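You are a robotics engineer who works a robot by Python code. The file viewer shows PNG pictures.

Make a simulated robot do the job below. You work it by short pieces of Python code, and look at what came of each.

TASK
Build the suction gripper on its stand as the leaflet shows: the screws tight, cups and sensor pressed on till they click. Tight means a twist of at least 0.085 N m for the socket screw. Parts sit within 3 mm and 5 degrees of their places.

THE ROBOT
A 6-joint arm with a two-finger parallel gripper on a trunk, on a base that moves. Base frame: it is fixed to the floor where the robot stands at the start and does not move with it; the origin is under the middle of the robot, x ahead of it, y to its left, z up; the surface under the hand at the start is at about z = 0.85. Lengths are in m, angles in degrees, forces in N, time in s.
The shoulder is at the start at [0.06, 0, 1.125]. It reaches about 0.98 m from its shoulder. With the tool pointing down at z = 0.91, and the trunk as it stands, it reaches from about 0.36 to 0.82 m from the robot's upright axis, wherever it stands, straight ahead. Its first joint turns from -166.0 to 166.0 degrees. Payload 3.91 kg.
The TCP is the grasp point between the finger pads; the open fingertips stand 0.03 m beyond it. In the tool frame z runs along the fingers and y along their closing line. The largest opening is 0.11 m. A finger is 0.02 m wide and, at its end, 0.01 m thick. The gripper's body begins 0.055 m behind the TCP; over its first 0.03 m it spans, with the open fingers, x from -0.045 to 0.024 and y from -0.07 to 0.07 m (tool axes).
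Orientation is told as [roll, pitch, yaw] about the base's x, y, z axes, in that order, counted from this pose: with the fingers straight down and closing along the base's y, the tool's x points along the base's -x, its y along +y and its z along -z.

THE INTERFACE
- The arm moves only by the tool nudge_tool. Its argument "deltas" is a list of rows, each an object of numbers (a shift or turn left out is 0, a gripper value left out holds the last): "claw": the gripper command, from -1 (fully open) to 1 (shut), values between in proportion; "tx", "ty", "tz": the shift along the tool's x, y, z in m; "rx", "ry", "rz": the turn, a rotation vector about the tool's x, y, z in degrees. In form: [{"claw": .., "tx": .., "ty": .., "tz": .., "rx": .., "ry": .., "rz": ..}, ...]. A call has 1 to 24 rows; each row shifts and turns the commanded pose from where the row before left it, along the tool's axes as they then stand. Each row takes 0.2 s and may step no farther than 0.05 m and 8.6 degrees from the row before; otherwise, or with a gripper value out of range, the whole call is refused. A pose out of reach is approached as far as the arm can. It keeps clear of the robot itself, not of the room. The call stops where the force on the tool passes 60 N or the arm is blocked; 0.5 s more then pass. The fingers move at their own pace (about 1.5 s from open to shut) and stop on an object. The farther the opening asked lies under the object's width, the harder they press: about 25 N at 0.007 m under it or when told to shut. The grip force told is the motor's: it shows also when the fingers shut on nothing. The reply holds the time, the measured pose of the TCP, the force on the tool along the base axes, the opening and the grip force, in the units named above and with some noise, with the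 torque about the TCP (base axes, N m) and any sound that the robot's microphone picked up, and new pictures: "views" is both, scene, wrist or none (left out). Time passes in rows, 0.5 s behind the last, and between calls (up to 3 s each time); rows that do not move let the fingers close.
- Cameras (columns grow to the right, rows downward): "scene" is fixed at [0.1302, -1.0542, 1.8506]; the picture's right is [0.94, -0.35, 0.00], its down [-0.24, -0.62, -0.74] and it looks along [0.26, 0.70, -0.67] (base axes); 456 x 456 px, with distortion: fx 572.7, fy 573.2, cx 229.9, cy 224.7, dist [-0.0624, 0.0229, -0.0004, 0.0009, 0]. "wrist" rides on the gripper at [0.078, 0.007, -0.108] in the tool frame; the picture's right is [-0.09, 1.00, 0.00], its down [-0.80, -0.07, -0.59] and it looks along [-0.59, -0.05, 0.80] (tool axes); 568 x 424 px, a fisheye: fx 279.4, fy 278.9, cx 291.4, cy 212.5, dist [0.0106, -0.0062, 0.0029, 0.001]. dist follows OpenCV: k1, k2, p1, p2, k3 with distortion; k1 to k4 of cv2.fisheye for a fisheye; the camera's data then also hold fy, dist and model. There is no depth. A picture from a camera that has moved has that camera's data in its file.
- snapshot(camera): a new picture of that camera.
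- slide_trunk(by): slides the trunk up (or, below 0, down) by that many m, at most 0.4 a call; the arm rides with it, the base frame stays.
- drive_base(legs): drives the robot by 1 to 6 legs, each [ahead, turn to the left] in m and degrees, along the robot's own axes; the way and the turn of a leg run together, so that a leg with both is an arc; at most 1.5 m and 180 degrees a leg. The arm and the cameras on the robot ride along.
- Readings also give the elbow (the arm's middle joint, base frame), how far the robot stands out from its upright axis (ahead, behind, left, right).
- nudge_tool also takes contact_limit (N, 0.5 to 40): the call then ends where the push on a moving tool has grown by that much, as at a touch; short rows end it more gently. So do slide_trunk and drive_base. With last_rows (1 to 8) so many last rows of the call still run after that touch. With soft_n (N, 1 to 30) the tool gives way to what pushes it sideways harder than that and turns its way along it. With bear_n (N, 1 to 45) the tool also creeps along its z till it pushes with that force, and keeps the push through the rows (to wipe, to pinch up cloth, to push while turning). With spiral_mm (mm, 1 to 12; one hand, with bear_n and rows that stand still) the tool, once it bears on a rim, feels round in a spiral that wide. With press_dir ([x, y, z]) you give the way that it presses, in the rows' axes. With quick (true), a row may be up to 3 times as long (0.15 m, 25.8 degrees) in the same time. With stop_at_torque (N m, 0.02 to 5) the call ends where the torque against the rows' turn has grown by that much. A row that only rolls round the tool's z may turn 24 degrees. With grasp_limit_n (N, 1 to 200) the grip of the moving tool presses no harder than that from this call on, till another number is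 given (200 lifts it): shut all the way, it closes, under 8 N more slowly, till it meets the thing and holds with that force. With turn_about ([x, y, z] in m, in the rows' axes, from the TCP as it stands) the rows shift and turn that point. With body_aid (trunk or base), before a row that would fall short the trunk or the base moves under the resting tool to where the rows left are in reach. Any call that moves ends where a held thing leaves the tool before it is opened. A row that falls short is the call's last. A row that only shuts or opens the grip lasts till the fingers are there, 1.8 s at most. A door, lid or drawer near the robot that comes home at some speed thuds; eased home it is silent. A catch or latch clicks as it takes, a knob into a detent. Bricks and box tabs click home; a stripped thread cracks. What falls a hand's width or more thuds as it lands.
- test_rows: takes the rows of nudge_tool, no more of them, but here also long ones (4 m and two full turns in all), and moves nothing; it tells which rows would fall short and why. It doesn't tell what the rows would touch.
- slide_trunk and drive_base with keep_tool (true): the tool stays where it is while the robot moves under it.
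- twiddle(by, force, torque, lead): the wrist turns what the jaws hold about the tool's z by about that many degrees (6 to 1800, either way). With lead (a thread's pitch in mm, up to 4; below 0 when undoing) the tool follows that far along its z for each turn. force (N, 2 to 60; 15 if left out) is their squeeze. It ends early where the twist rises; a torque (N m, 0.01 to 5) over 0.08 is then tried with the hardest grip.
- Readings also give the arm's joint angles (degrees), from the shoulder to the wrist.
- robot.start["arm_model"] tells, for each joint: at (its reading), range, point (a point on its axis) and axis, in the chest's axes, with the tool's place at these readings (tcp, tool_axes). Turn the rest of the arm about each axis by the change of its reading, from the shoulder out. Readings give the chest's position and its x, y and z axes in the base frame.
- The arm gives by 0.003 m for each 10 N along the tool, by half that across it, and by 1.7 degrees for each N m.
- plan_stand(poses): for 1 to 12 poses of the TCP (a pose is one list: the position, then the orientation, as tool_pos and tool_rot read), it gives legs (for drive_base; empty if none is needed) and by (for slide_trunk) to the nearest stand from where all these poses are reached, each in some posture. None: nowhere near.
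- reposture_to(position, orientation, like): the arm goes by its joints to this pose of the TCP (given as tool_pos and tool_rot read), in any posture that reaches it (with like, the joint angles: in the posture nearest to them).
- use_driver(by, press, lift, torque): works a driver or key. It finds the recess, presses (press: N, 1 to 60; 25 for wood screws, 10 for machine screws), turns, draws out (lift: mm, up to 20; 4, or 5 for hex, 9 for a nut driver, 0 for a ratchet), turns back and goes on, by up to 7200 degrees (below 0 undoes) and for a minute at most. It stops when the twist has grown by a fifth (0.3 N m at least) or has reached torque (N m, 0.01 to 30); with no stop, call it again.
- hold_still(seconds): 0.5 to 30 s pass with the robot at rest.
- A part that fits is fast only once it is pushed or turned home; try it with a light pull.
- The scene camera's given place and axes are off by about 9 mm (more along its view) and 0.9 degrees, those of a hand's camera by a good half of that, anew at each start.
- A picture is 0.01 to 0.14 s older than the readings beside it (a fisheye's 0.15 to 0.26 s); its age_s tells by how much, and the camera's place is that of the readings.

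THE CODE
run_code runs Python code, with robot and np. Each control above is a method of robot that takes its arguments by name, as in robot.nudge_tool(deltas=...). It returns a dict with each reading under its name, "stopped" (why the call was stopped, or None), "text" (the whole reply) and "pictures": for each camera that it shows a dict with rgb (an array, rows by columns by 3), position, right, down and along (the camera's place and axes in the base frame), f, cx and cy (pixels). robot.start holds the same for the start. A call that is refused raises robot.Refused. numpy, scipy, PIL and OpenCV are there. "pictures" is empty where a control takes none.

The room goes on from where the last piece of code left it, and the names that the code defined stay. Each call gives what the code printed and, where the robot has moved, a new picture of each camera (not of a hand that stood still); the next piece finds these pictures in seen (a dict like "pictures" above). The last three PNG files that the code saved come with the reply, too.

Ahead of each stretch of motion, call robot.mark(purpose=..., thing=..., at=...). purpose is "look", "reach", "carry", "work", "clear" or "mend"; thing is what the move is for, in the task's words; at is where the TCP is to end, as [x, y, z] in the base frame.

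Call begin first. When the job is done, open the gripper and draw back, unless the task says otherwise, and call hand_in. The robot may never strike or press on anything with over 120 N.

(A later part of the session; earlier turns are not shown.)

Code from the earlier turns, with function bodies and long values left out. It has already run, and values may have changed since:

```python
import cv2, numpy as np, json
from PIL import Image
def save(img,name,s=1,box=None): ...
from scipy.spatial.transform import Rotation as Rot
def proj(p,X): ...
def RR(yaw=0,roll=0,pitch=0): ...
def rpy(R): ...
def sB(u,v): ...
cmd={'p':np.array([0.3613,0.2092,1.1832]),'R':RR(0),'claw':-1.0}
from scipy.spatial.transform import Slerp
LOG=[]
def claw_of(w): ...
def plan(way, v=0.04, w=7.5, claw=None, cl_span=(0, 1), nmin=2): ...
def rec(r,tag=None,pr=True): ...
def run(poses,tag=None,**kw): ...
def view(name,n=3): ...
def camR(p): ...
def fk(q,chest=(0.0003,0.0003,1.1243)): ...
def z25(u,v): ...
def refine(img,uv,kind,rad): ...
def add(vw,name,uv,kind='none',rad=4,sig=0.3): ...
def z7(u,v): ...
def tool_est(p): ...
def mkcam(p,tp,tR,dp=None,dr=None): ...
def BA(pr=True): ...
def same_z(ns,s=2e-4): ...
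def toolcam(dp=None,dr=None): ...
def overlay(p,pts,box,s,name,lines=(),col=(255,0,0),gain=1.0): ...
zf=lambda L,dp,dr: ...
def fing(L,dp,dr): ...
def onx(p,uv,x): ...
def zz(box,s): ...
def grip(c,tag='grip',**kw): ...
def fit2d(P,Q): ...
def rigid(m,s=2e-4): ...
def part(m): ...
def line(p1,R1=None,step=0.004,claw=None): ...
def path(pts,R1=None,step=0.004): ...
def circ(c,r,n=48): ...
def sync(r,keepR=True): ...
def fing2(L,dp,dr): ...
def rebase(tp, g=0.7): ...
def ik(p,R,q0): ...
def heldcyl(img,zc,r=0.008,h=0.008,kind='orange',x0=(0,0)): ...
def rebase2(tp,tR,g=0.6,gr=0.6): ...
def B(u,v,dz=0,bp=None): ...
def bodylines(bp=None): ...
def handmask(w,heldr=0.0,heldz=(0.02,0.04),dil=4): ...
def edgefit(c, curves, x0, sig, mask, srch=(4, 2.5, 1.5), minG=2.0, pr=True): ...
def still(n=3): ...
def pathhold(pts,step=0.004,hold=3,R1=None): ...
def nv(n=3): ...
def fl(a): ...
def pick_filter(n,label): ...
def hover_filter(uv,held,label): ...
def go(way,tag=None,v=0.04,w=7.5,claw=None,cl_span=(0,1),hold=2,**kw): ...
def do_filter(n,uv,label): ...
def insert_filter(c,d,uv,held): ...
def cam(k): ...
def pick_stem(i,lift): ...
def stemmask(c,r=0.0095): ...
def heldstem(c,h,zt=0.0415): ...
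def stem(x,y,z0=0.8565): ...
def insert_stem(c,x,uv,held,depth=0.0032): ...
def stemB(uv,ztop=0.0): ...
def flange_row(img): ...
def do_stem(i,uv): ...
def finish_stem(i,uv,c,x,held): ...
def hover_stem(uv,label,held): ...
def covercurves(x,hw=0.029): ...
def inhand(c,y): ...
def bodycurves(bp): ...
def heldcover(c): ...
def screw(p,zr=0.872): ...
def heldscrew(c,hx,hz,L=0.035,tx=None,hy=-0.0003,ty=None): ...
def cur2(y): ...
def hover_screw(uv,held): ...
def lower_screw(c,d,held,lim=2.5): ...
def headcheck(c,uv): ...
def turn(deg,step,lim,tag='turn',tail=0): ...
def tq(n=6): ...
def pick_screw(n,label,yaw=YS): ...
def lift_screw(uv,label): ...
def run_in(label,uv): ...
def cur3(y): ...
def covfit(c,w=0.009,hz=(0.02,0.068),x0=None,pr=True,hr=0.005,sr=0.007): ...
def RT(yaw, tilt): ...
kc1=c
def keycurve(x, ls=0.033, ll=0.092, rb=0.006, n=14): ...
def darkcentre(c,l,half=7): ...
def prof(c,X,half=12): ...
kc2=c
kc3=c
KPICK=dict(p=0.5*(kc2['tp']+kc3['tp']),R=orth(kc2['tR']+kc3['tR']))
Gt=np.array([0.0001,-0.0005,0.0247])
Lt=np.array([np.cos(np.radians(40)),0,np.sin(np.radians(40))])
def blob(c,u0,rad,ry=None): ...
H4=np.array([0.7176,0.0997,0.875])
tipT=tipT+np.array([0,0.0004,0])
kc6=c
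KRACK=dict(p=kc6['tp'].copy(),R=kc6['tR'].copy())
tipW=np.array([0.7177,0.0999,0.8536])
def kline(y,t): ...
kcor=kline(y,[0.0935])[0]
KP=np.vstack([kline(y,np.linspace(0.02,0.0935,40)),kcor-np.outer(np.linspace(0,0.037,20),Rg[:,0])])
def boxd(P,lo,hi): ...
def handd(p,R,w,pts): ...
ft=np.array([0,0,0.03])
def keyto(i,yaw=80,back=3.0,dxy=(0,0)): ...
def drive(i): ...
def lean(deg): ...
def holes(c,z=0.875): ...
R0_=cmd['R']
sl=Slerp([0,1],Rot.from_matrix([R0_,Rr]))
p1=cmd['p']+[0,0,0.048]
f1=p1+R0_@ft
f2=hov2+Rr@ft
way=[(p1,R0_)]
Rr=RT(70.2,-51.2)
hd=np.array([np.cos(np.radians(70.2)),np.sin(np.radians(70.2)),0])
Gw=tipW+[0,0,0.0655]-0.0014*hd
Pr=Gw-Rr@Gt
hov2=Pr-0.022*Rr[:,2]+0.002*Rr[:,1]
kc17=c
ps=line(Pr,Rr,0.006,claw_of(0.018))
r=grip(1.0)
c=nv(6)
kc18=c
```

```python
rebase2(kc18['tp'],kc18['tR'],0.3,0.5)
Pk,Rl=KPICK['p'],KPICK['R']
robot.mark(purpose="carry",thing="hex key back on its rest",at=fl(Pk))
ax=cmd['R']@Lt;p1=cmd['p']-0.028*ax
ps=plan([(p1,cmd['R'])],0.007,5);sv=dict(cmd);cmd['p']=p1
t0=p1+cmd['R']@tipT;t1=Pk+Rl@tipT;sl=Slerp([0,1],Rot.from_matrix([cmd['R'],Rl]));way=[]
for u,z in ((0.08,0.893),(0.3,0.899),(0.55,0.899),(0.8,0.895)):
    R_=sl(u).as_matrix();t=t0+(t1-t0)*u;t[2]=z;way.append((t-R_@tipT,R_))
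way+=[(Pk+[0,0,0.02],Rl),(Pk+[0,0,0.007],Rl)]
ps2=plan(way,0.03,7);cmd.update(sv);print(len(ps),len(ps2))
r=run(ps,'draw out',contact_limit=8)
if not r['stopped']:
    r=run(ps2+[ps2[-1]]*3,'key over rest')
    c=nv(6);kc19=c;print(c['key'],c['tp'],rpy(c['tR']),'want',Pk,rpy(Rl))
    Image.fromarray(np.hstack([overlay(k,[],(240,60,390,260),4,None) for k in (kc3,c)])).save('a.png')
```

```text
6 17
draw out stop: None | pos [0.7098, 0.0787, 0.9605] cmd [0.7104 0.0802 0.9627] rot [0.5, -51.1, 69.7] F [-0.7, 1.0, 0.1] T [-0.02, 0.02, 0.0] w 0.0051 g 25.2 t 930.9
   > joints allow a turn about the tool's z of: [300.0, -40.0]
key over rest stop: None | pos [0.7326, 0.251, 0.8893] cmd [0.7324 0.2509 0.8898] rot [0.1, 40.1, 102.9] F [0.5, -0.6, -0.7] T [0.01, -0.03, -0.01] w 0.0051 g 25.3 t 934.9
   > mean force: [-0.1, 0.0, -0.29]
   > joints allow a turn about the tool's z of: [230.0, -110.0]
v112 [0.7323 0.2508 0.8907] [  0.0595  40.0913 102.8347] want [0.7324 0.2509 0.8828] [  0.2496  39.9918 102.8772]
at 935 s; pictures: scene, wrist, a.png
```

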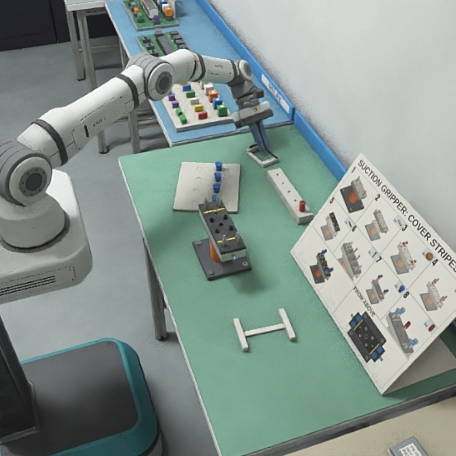

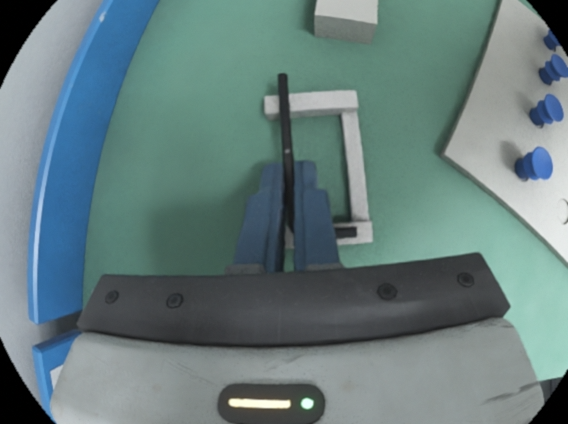

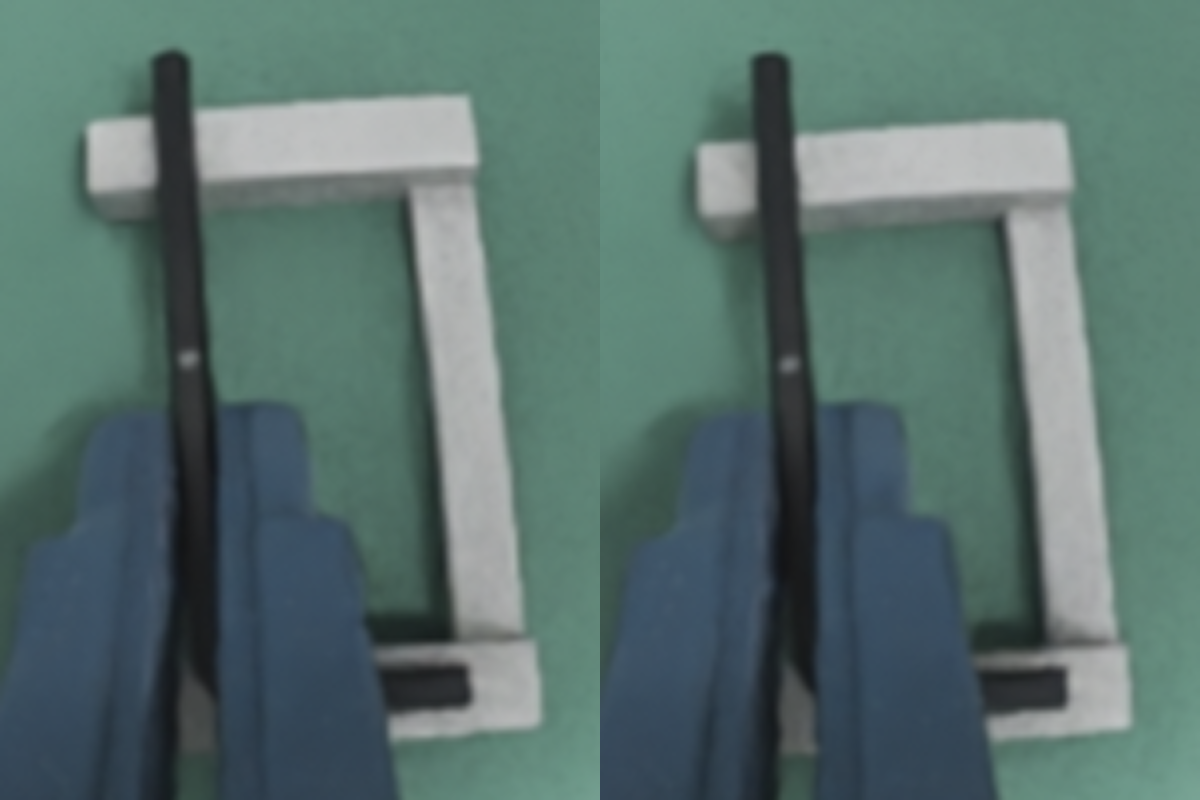

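```python
ps=line(cmd['p']+[0,0,-0.005],None,0.0025);sv=dict(cmd);cmd['p']=ps[-1][0];ps+=line(cmd['p']+[0,0,-0.0045],None,0.0009);cmd.update(sv)
r=run(ps+[ps[-1]],'key down',contact_limit=2.0);sync(r,False)
robot.mark(purpose="clear",thing="hex key",at=fl(cmd['p']-0.03*cmd['R'][:,2]))
if r['tool_pos'][2]<0.8855:
    r=robot.nudge_tool(deltas=[{'claw':claw_of(0.02)},{'tz':0.0}]);cmd['claw']=claw_of(0.02);rec(r,'open')
c=nv(6);kc20=c;print(c['key'],c['tp'],rpy(c['tR']))
Image.fromarray(np.hstack([overlay(k,[],(240,60,390,260),4,None) for k in (kc2,c)])).save('a.png')
save(np.ascontiguousarray(kc18['rgb'][60:150,460:568][::-1,::-1]),'b.png',9)
save(np.ascontiguousarray(kc17['rgb'][25:140,445:568][::-1,::-1]),'c.png',8)
```

```text
key down stop: stopped in row 5: the force on the tool changed by as much as was asked; the commanded pose now lies on the row's line, as far along as the tool got | pos [0.7333, 0.251, 0.8854] cmd [0.7324 0.2509 0.8803] rot [0.1, 40.0, 102.9] F [0.5, -0.6, 1.2] T [0.04, 0.05, 0.0] w 0.0051 g 24.8 t 936.3
   > joints allow a turn about the tool's z of: [230.0, -110.0]
   > stopped in row 5: the force on the tool changed by as much as was asked; the commanded pose now lies on the row's line, as far along as the tool got
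open stop: None | pos [0.7313, 0.2521, 0.884] cmd [0.7333 0.2509 0.8864] rot [0.2, 40.0, 102.9] F [-0.3, -0.1, -0.2] T [0.02, -0.03, 0.01] w 0.02 g 0.0 t 937.3
   > mean force: [0.02, 0.24, 0.56]
   > joints allow a turn about the tool's z of: [230.0, -110.0]
v113 [0.7318 0.2521 0.8855] [  0.1606  40.0209 102.9063]
at 937 s; pictures: scene, wrist, a.png, b.png, c.png
```

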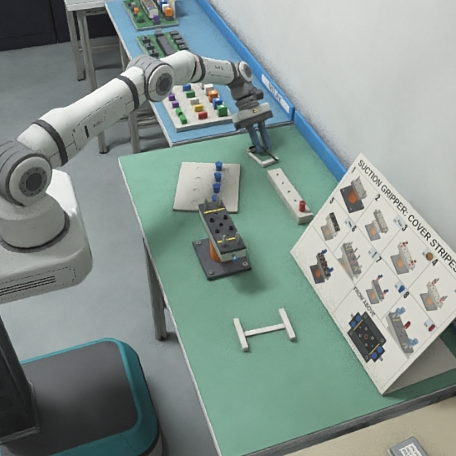

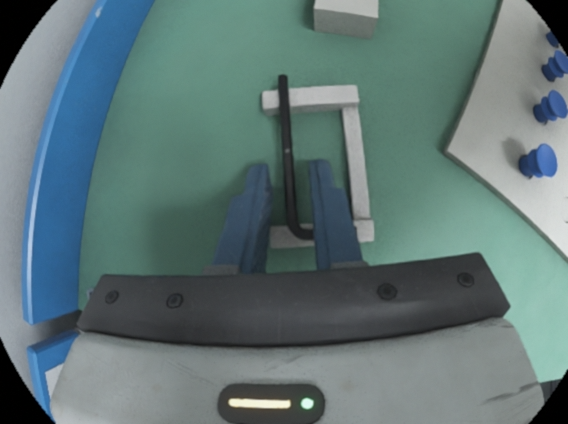

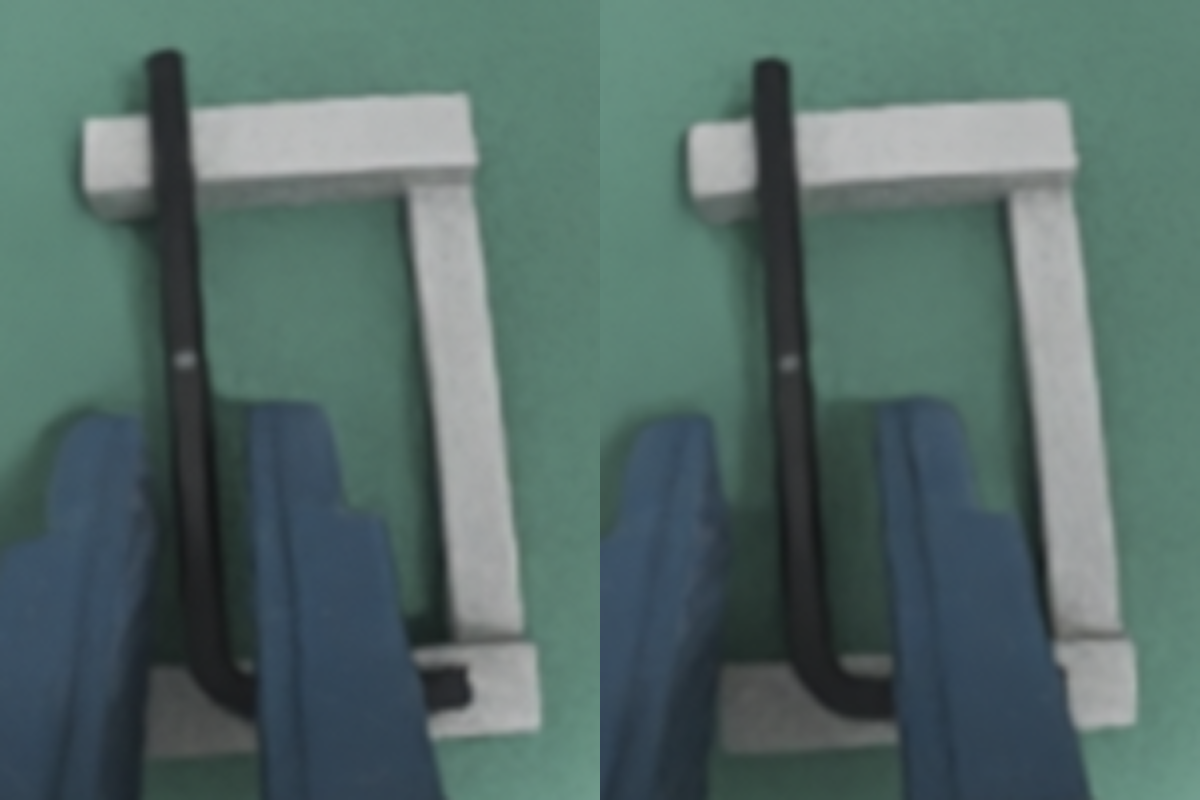

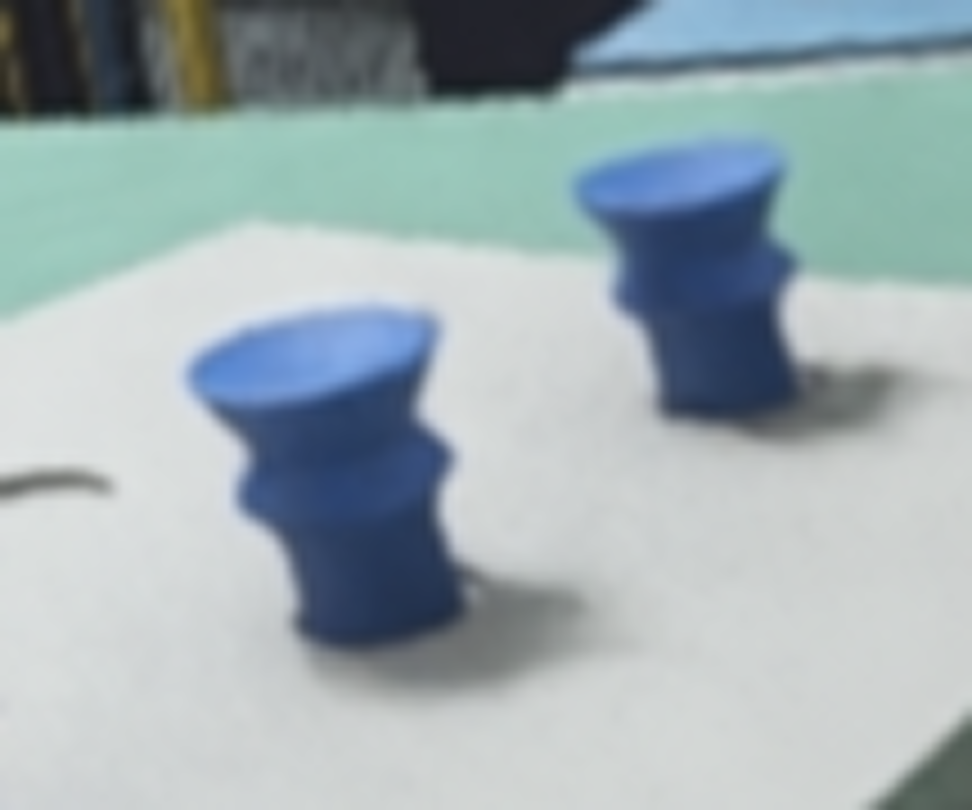

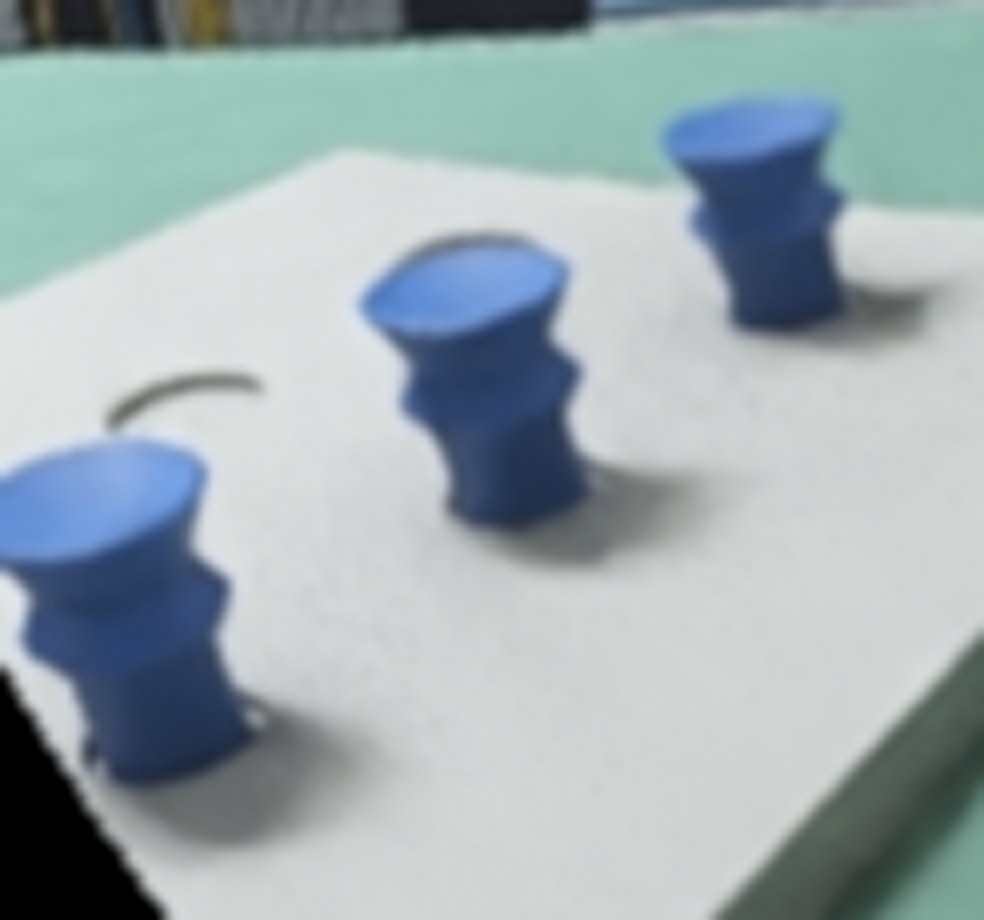

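```python
CUP=np.array([(0.5201,0.0579),(0.5391,0.104),(0.558,0.150),(0.577,0.196)])
PROF=[(0.8565,0.006),(0.865,0.006),(0.8685,0.008),(0.872,0.0065),(0.8775,0.010)]
def cupl(xy,prof=PROF,dz=0): return [circ(np.r_[xy,z+dz],r_,28) for z,r_ in prof]
ims=[]
for k,i in ((kc18,2),(kc17,2),(kc1,3),(kc20,3),(cam('v102'),0)):
    u=proj(k,np.r_[CUP[i],0.868]).astype(int);u=np.clip(u,28,[568-28,424-28]);ims.append(overlay(k,[],(u[0]-28,u[1]-28,u[0]+28,u[1]+28),7,None,cupl(CUP[i])))
Image.fromarray(np.hstack(ims)).save('a.png')
```

```text
at 937 s; pictures: a.png
```

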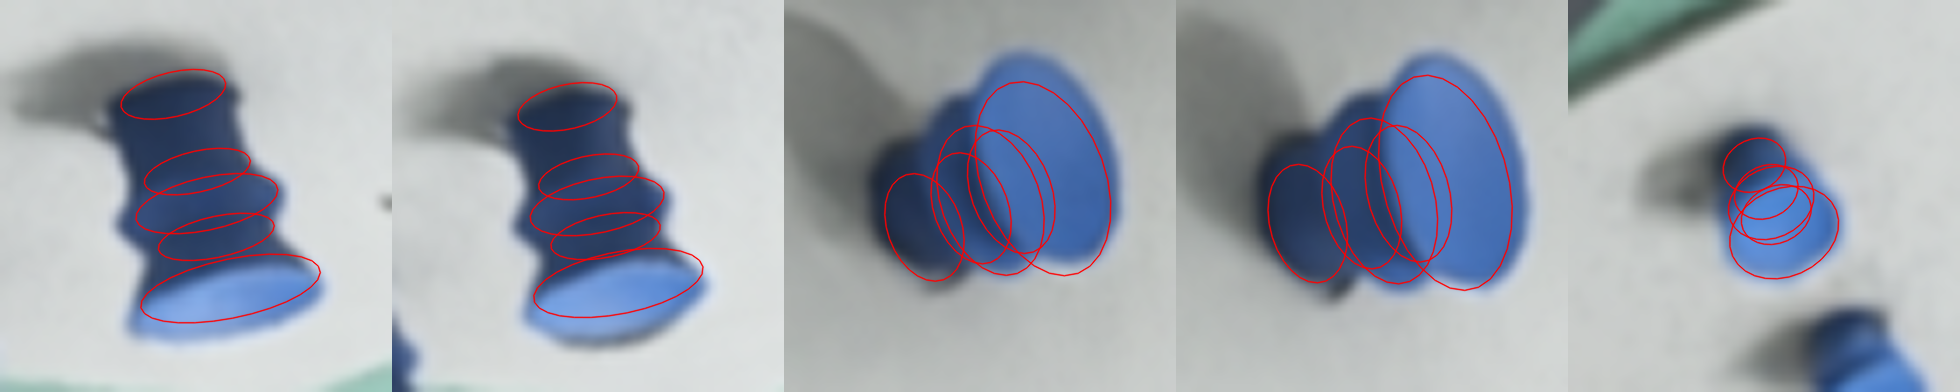

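```python
sync(LOG[-1]['r'],False)
CUP[3]=(0.5768,0.1955)
robot.mark(purpose="reach",thing="cup 1",at=fl(np.r_[CUP[3],0.895]))
Rc=RR(45);hv=np.r_[CUP[3],0.919]+0.0005*Rc[:,1]
way=[(cmd['p']-0.026*cmd['R'][:,2],cmd['R']),(np.array([0.68,0.25,0.945]),RT(85,26)),(hv+[0.015,0.008,0.018],RT(52,4)),(hv,Rc)]
r=go(way,'over cup',v=0.03,claw=claw_of(0.036),cl_span=(0.25,1),hold=3)
c=nv(6);cc1=c;print(c['key'],c['tp'],rpy(c['tR']))
PROF=[(0.8565,0.007),(0.8655,0.007),(0.869,0.009),(0.8725,0.007),(0.879,0.011)]
def rimfit(c,xy,z=0.879,w=0.036,r0=0.011,free=False):
    m=handmask(w,0.0,(0.02,0.021),2)
    cur=lambda x:[circ(np.r_[x[0],x[1],x[2]],x[3],48)[:-1]]
    return edgefit(c,cur,[xy[0],xy[1],z,r0],[.003,.003,1e-5,0.001],m,srch=(5,3,1.5),minG=1.5)
x=rimfit(c,CUP[3]);overlay(c,[],(240,110,345,200),9,'a.png',cupl(x[:2],PROF))
```

```text
over cup stop: None | pos [0.5776, 0.1925, 0.918] cmd [0.5764 0.1959 0.919 ] rot [0.1, -0.3, 45.3] F [-0.3, 0.7, 0.4] T [0.0, -0.01, 0.02] w 0.0356 g 0.1 t 940.6
   > mean force: [-0.01, -0.24, -0.24]
   > joints allow a turn about the tool's z of: [190.0, -140.0]
v114 [0.5777 0.1937 0.9195] [ 0.1325 -0.2708 45.2373]
edgefit n 44 rms px 0.3780963730948729 x [0.5781 0.1945 0.879  0.0108] d [ 0.0013 -0.001  -0.     -0.0002]
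at 941 s; pictures: scene, wrist, a.png
```

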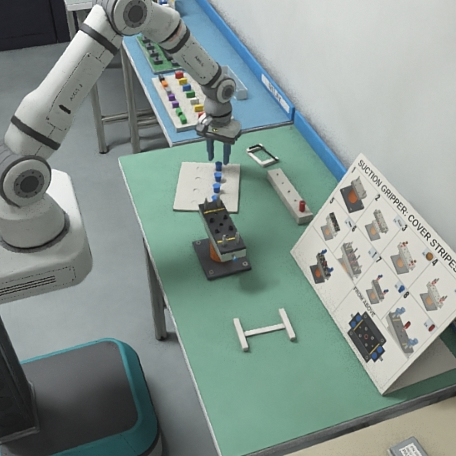

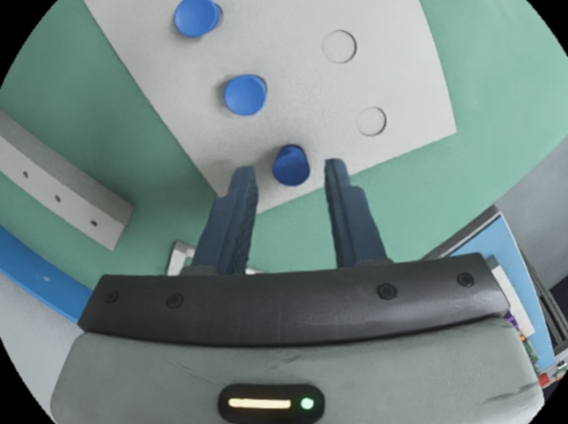

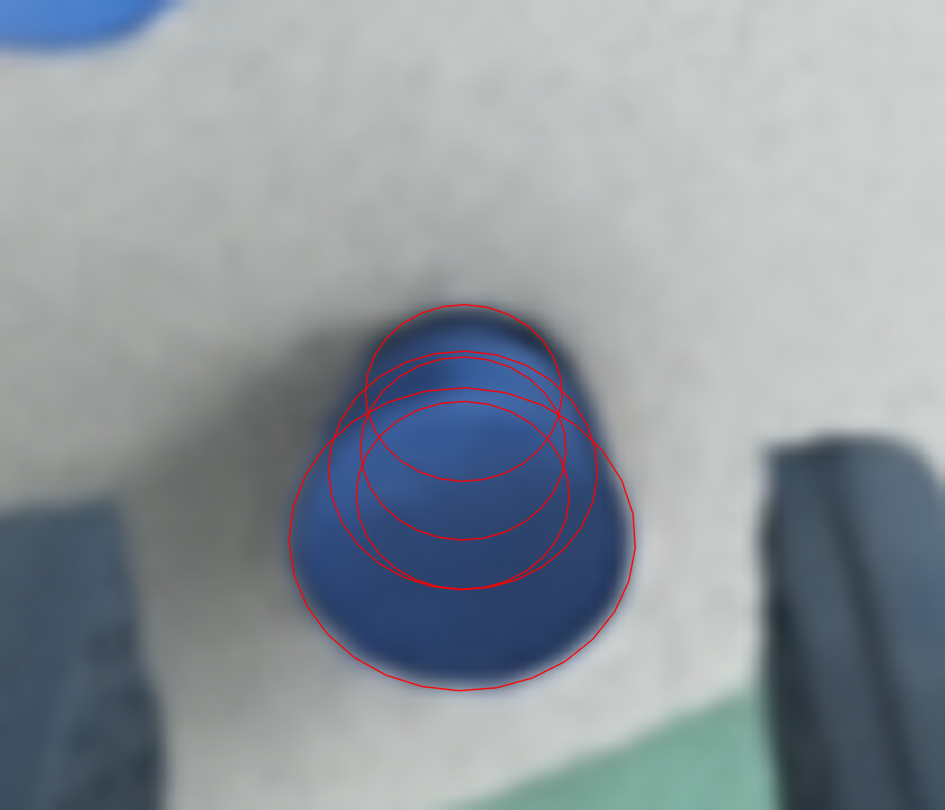

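```python
CUP[3]=x[:2]
for i in (2,1): CUP[i]=rimfit(cc1,CUP[i]+[0.001,-0.001])[:2]
rebase2(cc1['tp'],cc1['tR'],0.7,0.7)
Pc=np.r_[CUP[3],0.8945]+0.0004*Rc[:,1]
ps=plan([(Pc,Rc)],0.008,5,claw=claw_of(0.029));r=run(ps+[ps[-1]]*2,'down',contact_limit=4)
c=nv(4);print(c['key'],c['tp'],rpy(c['tR']));x=rimfit(c,CUP[3],w=0.029);print('in tool',c['tR'].T@(x[:3]-c['tp']))
a=overlay(c,[],(250,140,335,215),7,None,cupl(x[:2],PROF[-1:]))
r=grip(1.0)
c=nv(6);cc2=c;print(c['key'],c['tp'],rpy(c['tR']));x=rimfit(c,CUP[3],w=0.021);print('in tool',c['tR'].T@(x[:3]-c['tp']))
Image.fromarray(np.hstack([a,overlay(c,[],(250,140,335,215),7,None,cupl(x[:2],PROF[:1]+PROF[-1:]))])).save('a.png')
```

```text
edgefit n 46 rms px 0.712223377058847 x [0.5588 0.1484 0.879  0.011 ] d [-0.0002 -0.0006 -0.     -0.    ]
edgefit n 31 rms px 0.5477435847100943 x [0.5387 0.1035 0.879  0.0116] d [-0.0014  0.0005  0.      0.0006]
down stop: None | pos [0.578, 0.1947, 0.8927] cmd [0.5778 0.1947 0.8945] rot [0.2, -0.2, 44.7] F [-0.9, 0.1, 0.1] T [0.02, -0.02, -0.03] w 0.029 g 0.1 t 942.5
   > mean force: [-0.12, 0.09, -0.14]
   > joints allow a turn about the tool's z of: [190.0, -140.0]
v115 [0.5779 0.1953 0.8936] [ 0.2179 -0.1603 44.6778]
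edgefit n 38 rms px 0.4520121130468005 x [0.5786 0.1948 0.879  0.0107] d [ 0.0005  0.0003  0.     -0.0003]
in tool [-0.0001 -0.0009  0.0146]
grip stop: None | pos [0.5784, 0.1948, 0.8929] cmd [0.5778 0.1947 0.8945] rot [0.0, 0.0, 44.7] F [-0.3, 0.5, 0.5] T [0.01, -0.02, -0.01] w 0.0203 g 25.1 t 943.1
   > mean force: [-0.04, 0.1, 0.45]
   > joints allow a turn about the tool's z of: [190.0, -140.0]
v116 [0.5778 0.1955 0.8941] [-0.0092  0.0737 44.7319]
edgefit n 25 rms px 0.4040795227323623 x [0.5781 0.1953 0.879  0.0107] d [ 0.      0.0008  0.     -0.0003]
in tool [-0.     -0.0004  0.0151]
at 943 s; pictures: scene, wrist, a.png
```

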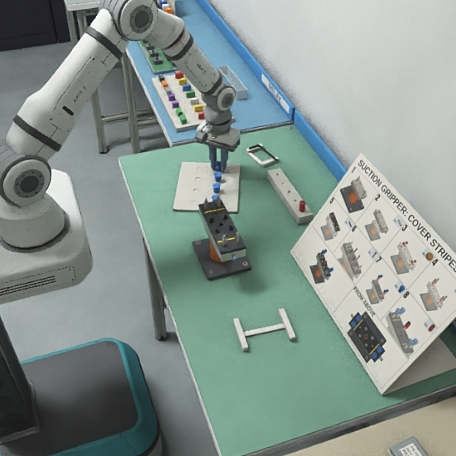

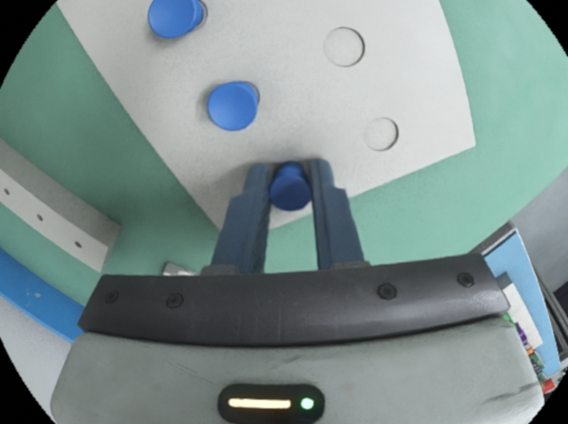

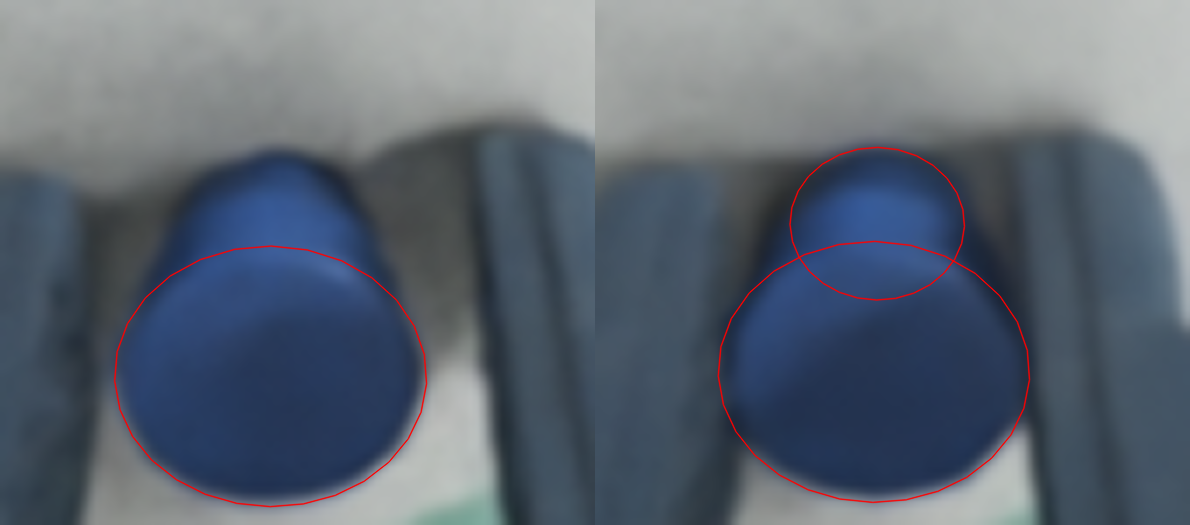

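```python
CV=np.array([0.4693,-0.1269,0.9551,-1.25])
STM={k:B(u,v,0,CV)[:2] for k,(u,v) in dict(a=(.015,-.067),b=(-.015,-.067),c=(.015,.067),d=(-.015,.067)).items()};print(STM)
def steml(xy): return [circ(np.r_[xy,z],r_,24) for z,r_ in ((0.9551,0.0045),(0.9755,0.0045),(0.9835,0.003))]
rows=[]
for s in 'abcd':
    ims=[]
    for k in ('v102','v103','v104','v105','v89'):
        k=cam(k);u=proj(k,np.r_[STM[s],0.97]).astype(int);u=np.clip(u,22,[568-22,424-22]);ims.append(overlay(k,[],(u[0]-22,u[1]-22,u[0]+22,u[1]+22),7,None,steml(STM[s]),gain=1.5))
    rows.append(np.hstack(ims))
Image.fromarray(np.vstack(rows)).save('a.png')
```

```text
{'a': array([ 0.4828, -0.1942]), 'b': array([ 0.4528, -0.1936]), 'c': array([ 0.4858, -0.0602]), 'd': array([ 0.4558, -0.0596])}
at 943 s; pictures: a.png
```

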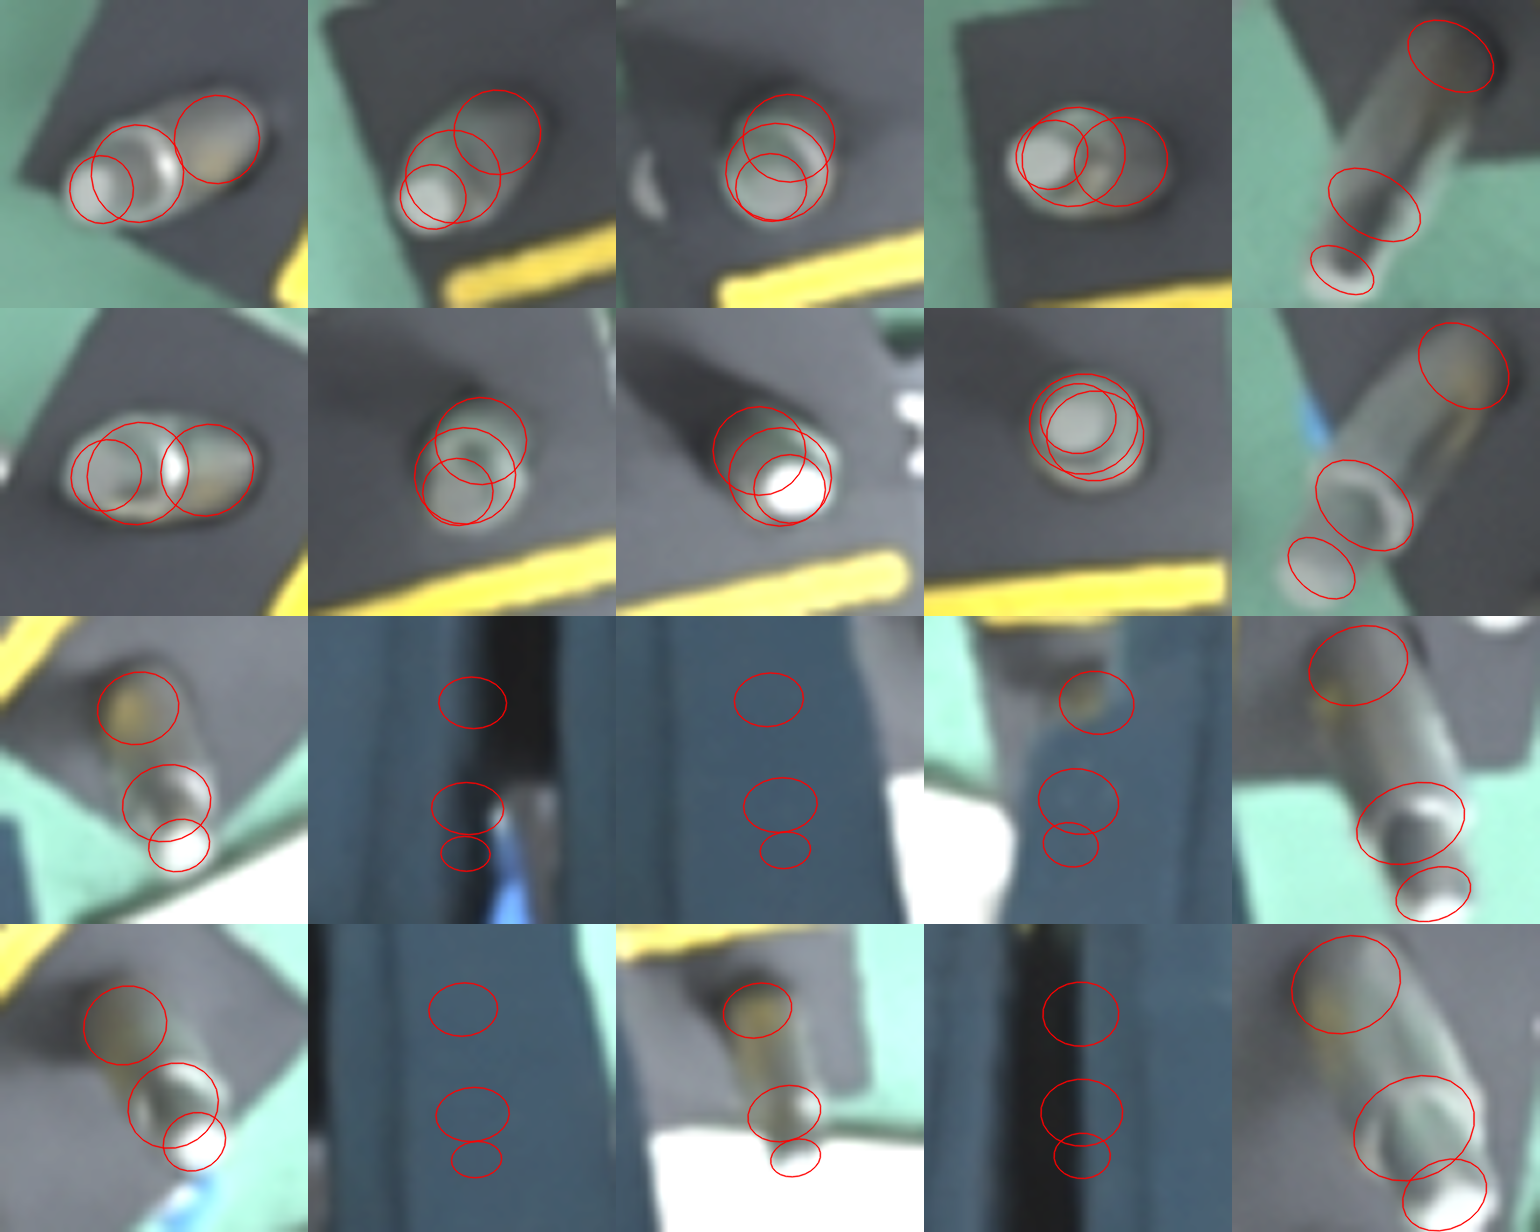

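```python
def cupover(s,ct,name,yaw=0,zc=1.048):
    Rz=RR(yaw);Pt=np.r_[STM[s],0.9925]-Rz@ct;p0=cmd['p'].copy();y0=rpy(cmd['R'])[2]
    robot.mark(purpose="carry",thing=name,at=fl(Pt+[0,0,-0.017]))
    d=Pt-p0;d[2]=0;n=np.linalg.norm(d);e=d/n
    # be up before the stand begins (y=-0.02)
    f=np.clip((p0[1]-0.0)/(p0[1]-Pt[1]),0.2,0.7)
    way=[(p0+[0,0,0.02],cmd['R']),(np.r_[(p0+d*f*0.35)[:2],0.975],RR(y0+(yaw-y0)*0.25)),(np.r_[(p0+d*f)[:2],zc],RR(y0+(yaw-y0)*0.6)),(np.r_[(Pt-e*0.018)[:2],zc],RR(yaw+(y0-yaw)*0.03)),(Pt,Rz)]
    r=go(way,'cup over '+s,v=0.035,hold=3)
    c=nv(10);print(c['key'],c['tp'],rpy(c['tR']));return c
def cupcheck(c,s,ct,hz=(0.015,0.039)):
    x,cur=covfit(c,0.0203,hz,x0=CV,hr=0.012,sr=0.007)
    u,v=dict(a=(.015,-.067),b=(-.015,-.067),c=(.015,.067),d=(-.015,.067))[s]
    st_=B(u,v,0.0294,x);print('stem tip in tool (cover fit)',c['tR'].T@(st_-c['tp']),'(stored)',c['tR'].T@(np.r_[STM[s],0.9845]-c['tp']))
    tc=dict(toolcam(),rgb=c['rgb']);y=edgefit(tc,lambda x:[circ(np.r_[x[0],x[1],hz[0]],0.0107,48)[:-1]],[ct[0],ct[1]],[.003,.003],handmask(0.0203,0,(0.02,0.021),2),srch=(4,2,1.5),minG=1.5)
    cb=c['tp']+c['tR']@np.r_[y,hz[1]]
    a=overlay(c,[],(255,115,330,215),8,None,[circ(np.r_[st_[:2],z],r_,24) for z,r_ in ((0.9551,0.0045),(0.9755,0.0045),(0.9845,0.003))]+[circ(cb,0.007),circ(c['tp']+c['tR']@np.r_[y,hz[0]],0.0107)],gain=1.6)
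    Image.fromarray(np.hstack([a,overlay(c,[],(255,115,330,215),8,None,[],gain=1.6)])).save('a.png');return st_,y
ct=np.array([0,-0.0004,0.039])
c=cupover('a',ct,'cup 1');cc3=c;st_,y=cupcheck(c,'a',ct)
```

```text
cup over a stop: None | pos [0.4817, -0.1924, 1.0305] cmd [ 0.4828 -0.1938  1.0315] rot [0.0, -0.1, -0.1] F [-0.5, 0.1, -0.3] T [-0.01, 0.01, 0.01] w 0.0203 g 24.9 t 947.0
   > mean force: [-0.31, 0.1, -0.2]
   > joints allow a turn about the tool's z of: [190.0, -140.0]
v117 [ 0.4819 -0.1929  1.0318] [-0.0559 -0.0669 -0.1845]
edgefit n 123 rms px 0.3226900018852268 x [ 0.4681 -0.1265  0.9558 -1.1522] d [-0.0012  0.0004  0.0007  0.0978]
stem tip in tool (cover fit) [ 0.0001 -0.0008  0.0466] (stored) [-0.0009 -0.0013  0.0473]
edgefit n 23 rms px 0.2559931282868961 x [ 0.0001 -0.0001] d [0.0001 0.0003]
at 947 s; pictures: scene, wrist, a.png
```

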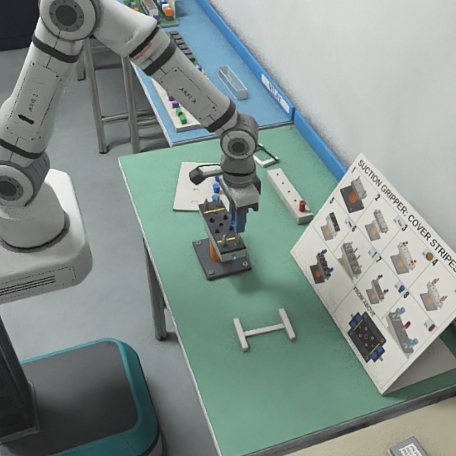

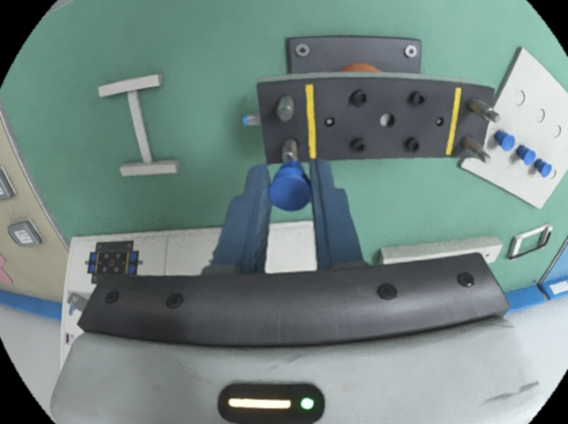

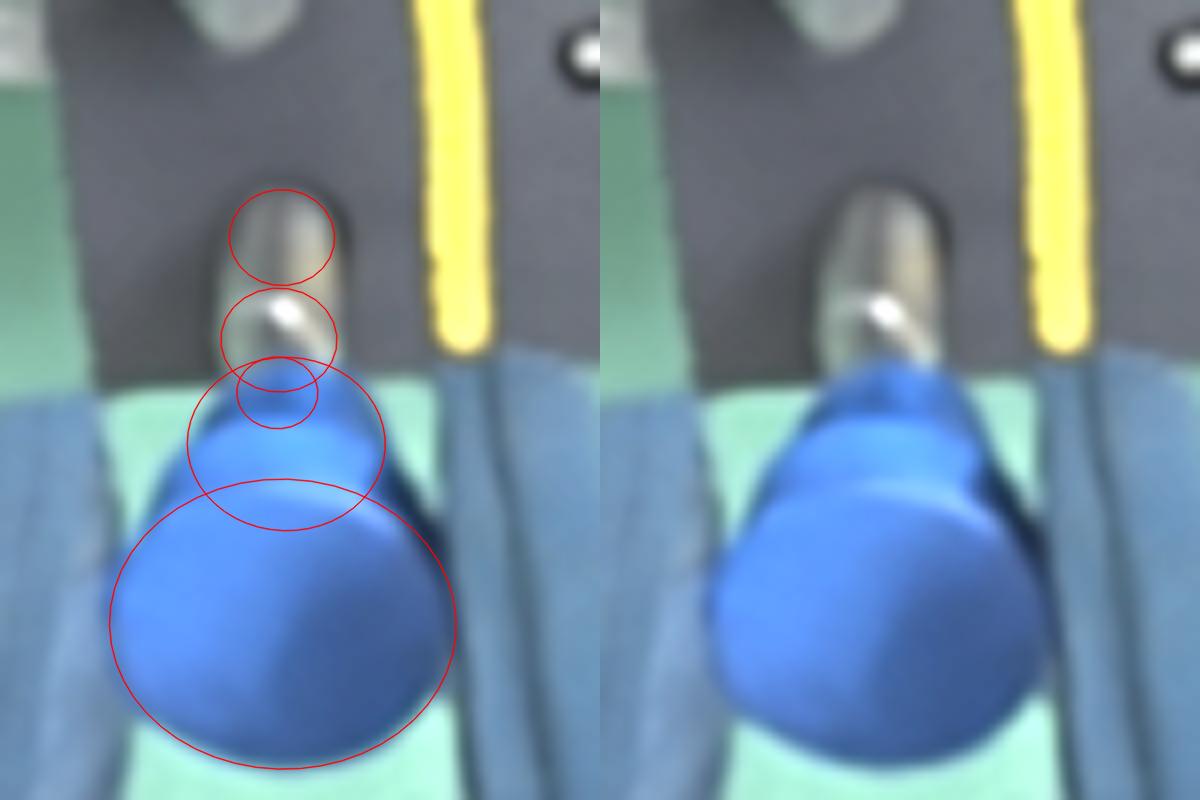

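```python
robot.mark(purpose="work",thing="cup 1, press on its stem",at=fl(np.r_[STM['a'],1.0145]))
p1=cmd['p']+[0.0003,-0.0005,-0.005]
ps=line(p1,None,0.0025);sv=dict(cmd);cmd['p']=p1;ps+=line(p1+[0,0,-0.014],None,0.001);cmd.update(sv)
r=run(ps,'cup down',contact_limit=3.0)
r=robot.hold_still(seconds=0.5);rec(r,'still')
c=nv(8);print(c['key'],c['tp'],rpy(c['tR']),'bottom',c['tp']+c['tR']@ct);st_,y=cupcheck(c,'a',ct)
```

```text
cup down stop: stopped in row 11: the force on the tool changed by as much as was asked; the commanded pose now lies on the row's line, as far along as the tool got | pos [0.4822, -0.1936, 1.0198] cmd [ 0.4831 -0.1943  1.0125] rot [0.0, -0.1, -0.1] F [0.1, 0.2, 0.8] T [0.01, -0.01, -0.02] w 0.0203 g 24.5 t 949.8
   > joints allow a turn about the tool's z of: [190.0, -140.0]
   > stopped in row 11: the force on the tool changed by as much as was asked; the commanded pose now lies on the row's line, as far along as the tool got
still stop: None | pos [0.4815, -0.1939, 1.0202] cmd [ 0.4822 -0.1936  1.0198] rot [0.0, -0.2, -0.1] F [0.4, -0.7, 1.8] T [-0.04, -0.04, 0.02] w 0.0203 g 25.0 t 950.3
   > mean force: [-0.04, -0.29, 1.51]
v118 [ 0.4818 -0.193   1.0209] [-0.0616 -0.0737 -0.1022] bottom [ 0.4818 -0.1935  0.9819]
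edgefit n 116 rms px 0.38308996063305445 x [ 0.4683 -0.1265  0.956  -1.2078] d [-0.001   0.0004  0.0009  0.0422]
stem tip in tool (cover fit) [-0.0001 -0.0008  0.0356] (stored) [-0.001  -0.0011  0.0364]
edgefit n 22 rms px 0.2878764660702764 x [ 0.0001 -0.0001] d [0.0001 0.0003]
at 950 s; pictures: scene, wrist, a.png
```

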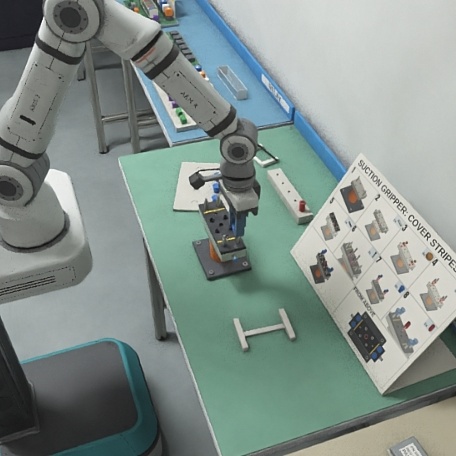

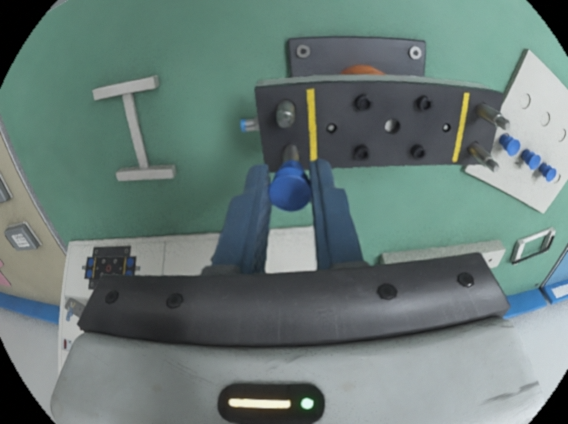

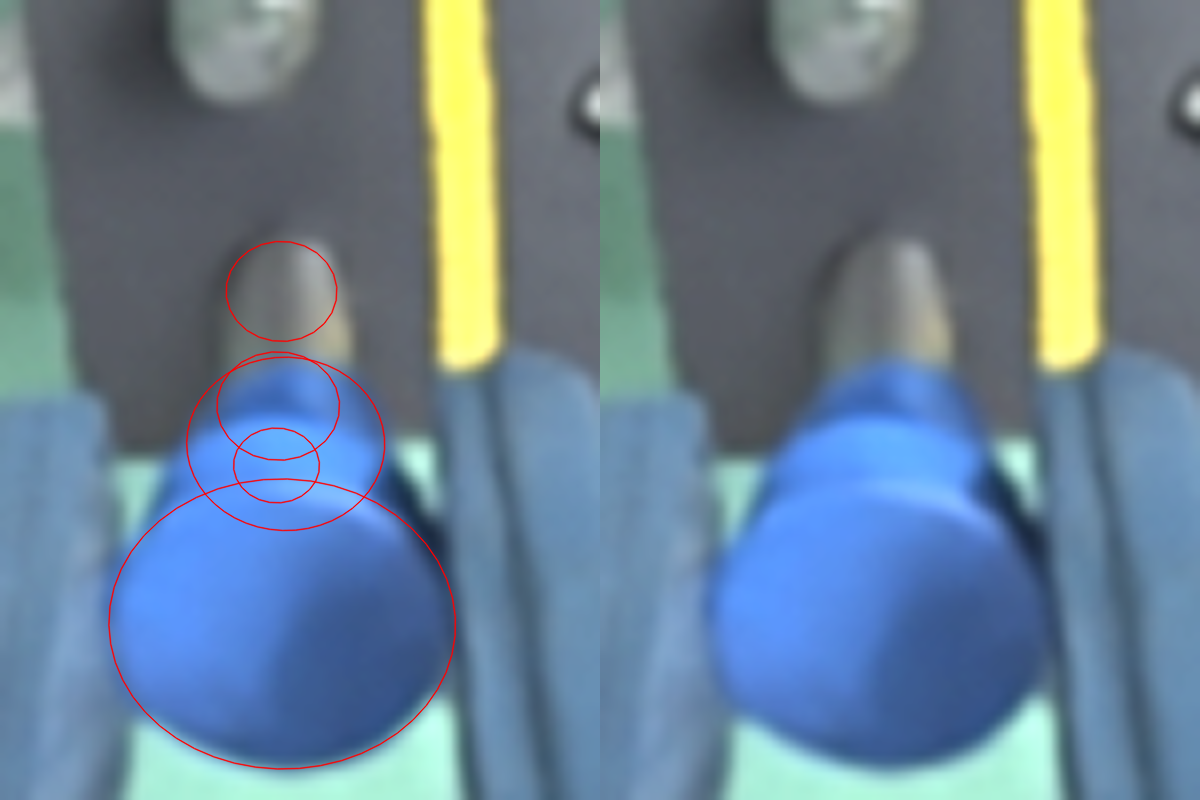

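```python
sync(r,True)
ps=line(cmd['p']+[0,0,-0.010],None,0.001)
r=run(ps+[ps[-1]]*2,'press',contact_limit=16)
c=nv(8);print(c['key'],c['tp'],rpy(c['tR']),'bottom',c['tp']+c['tR']@ct);st_,y=cupcheck(c,'a',ct)
```

```text
press stop: None | pos [0.48, -0.1939, 1.0134] cmd [ 0.4817 -0.1933  1.011 ] rot [-0.2, -0.2, -0.1] F [0.9, -0.8, 8.1] T [-0.03, -0.01, 0.02] w 0.0203 g 25.4 t 953.1
   > mean force: [0.26, -0.67, 8.41]
   > joints allow a turn about the tool's z of: [190.0, -140.0]
   > heard: snap
v119 [ 0.481  -0.1933  1.0145] [-0.2029 -0.1474 -0.1235] bottom [ 0.4811 -0.1939  0.9755]
edgefit n 122 rms px 0.38385635463458534 x [ 0.4682 -0.1266  0.9555 -1.0993] d [-0.0011  0.0003  0.0004  0.1507]
stem tip in tool (cover fit) [-0.0008 -0.0005  0.0296] (stored) [-0.0018 -0.0008  0.03  ]
edgefit n 22 rms px 0.2773099252982365 x [ 0.0001 -0.0001] d [0.0001 0.0003]
at 953 s; pictures: scene, wrist, a.png
```

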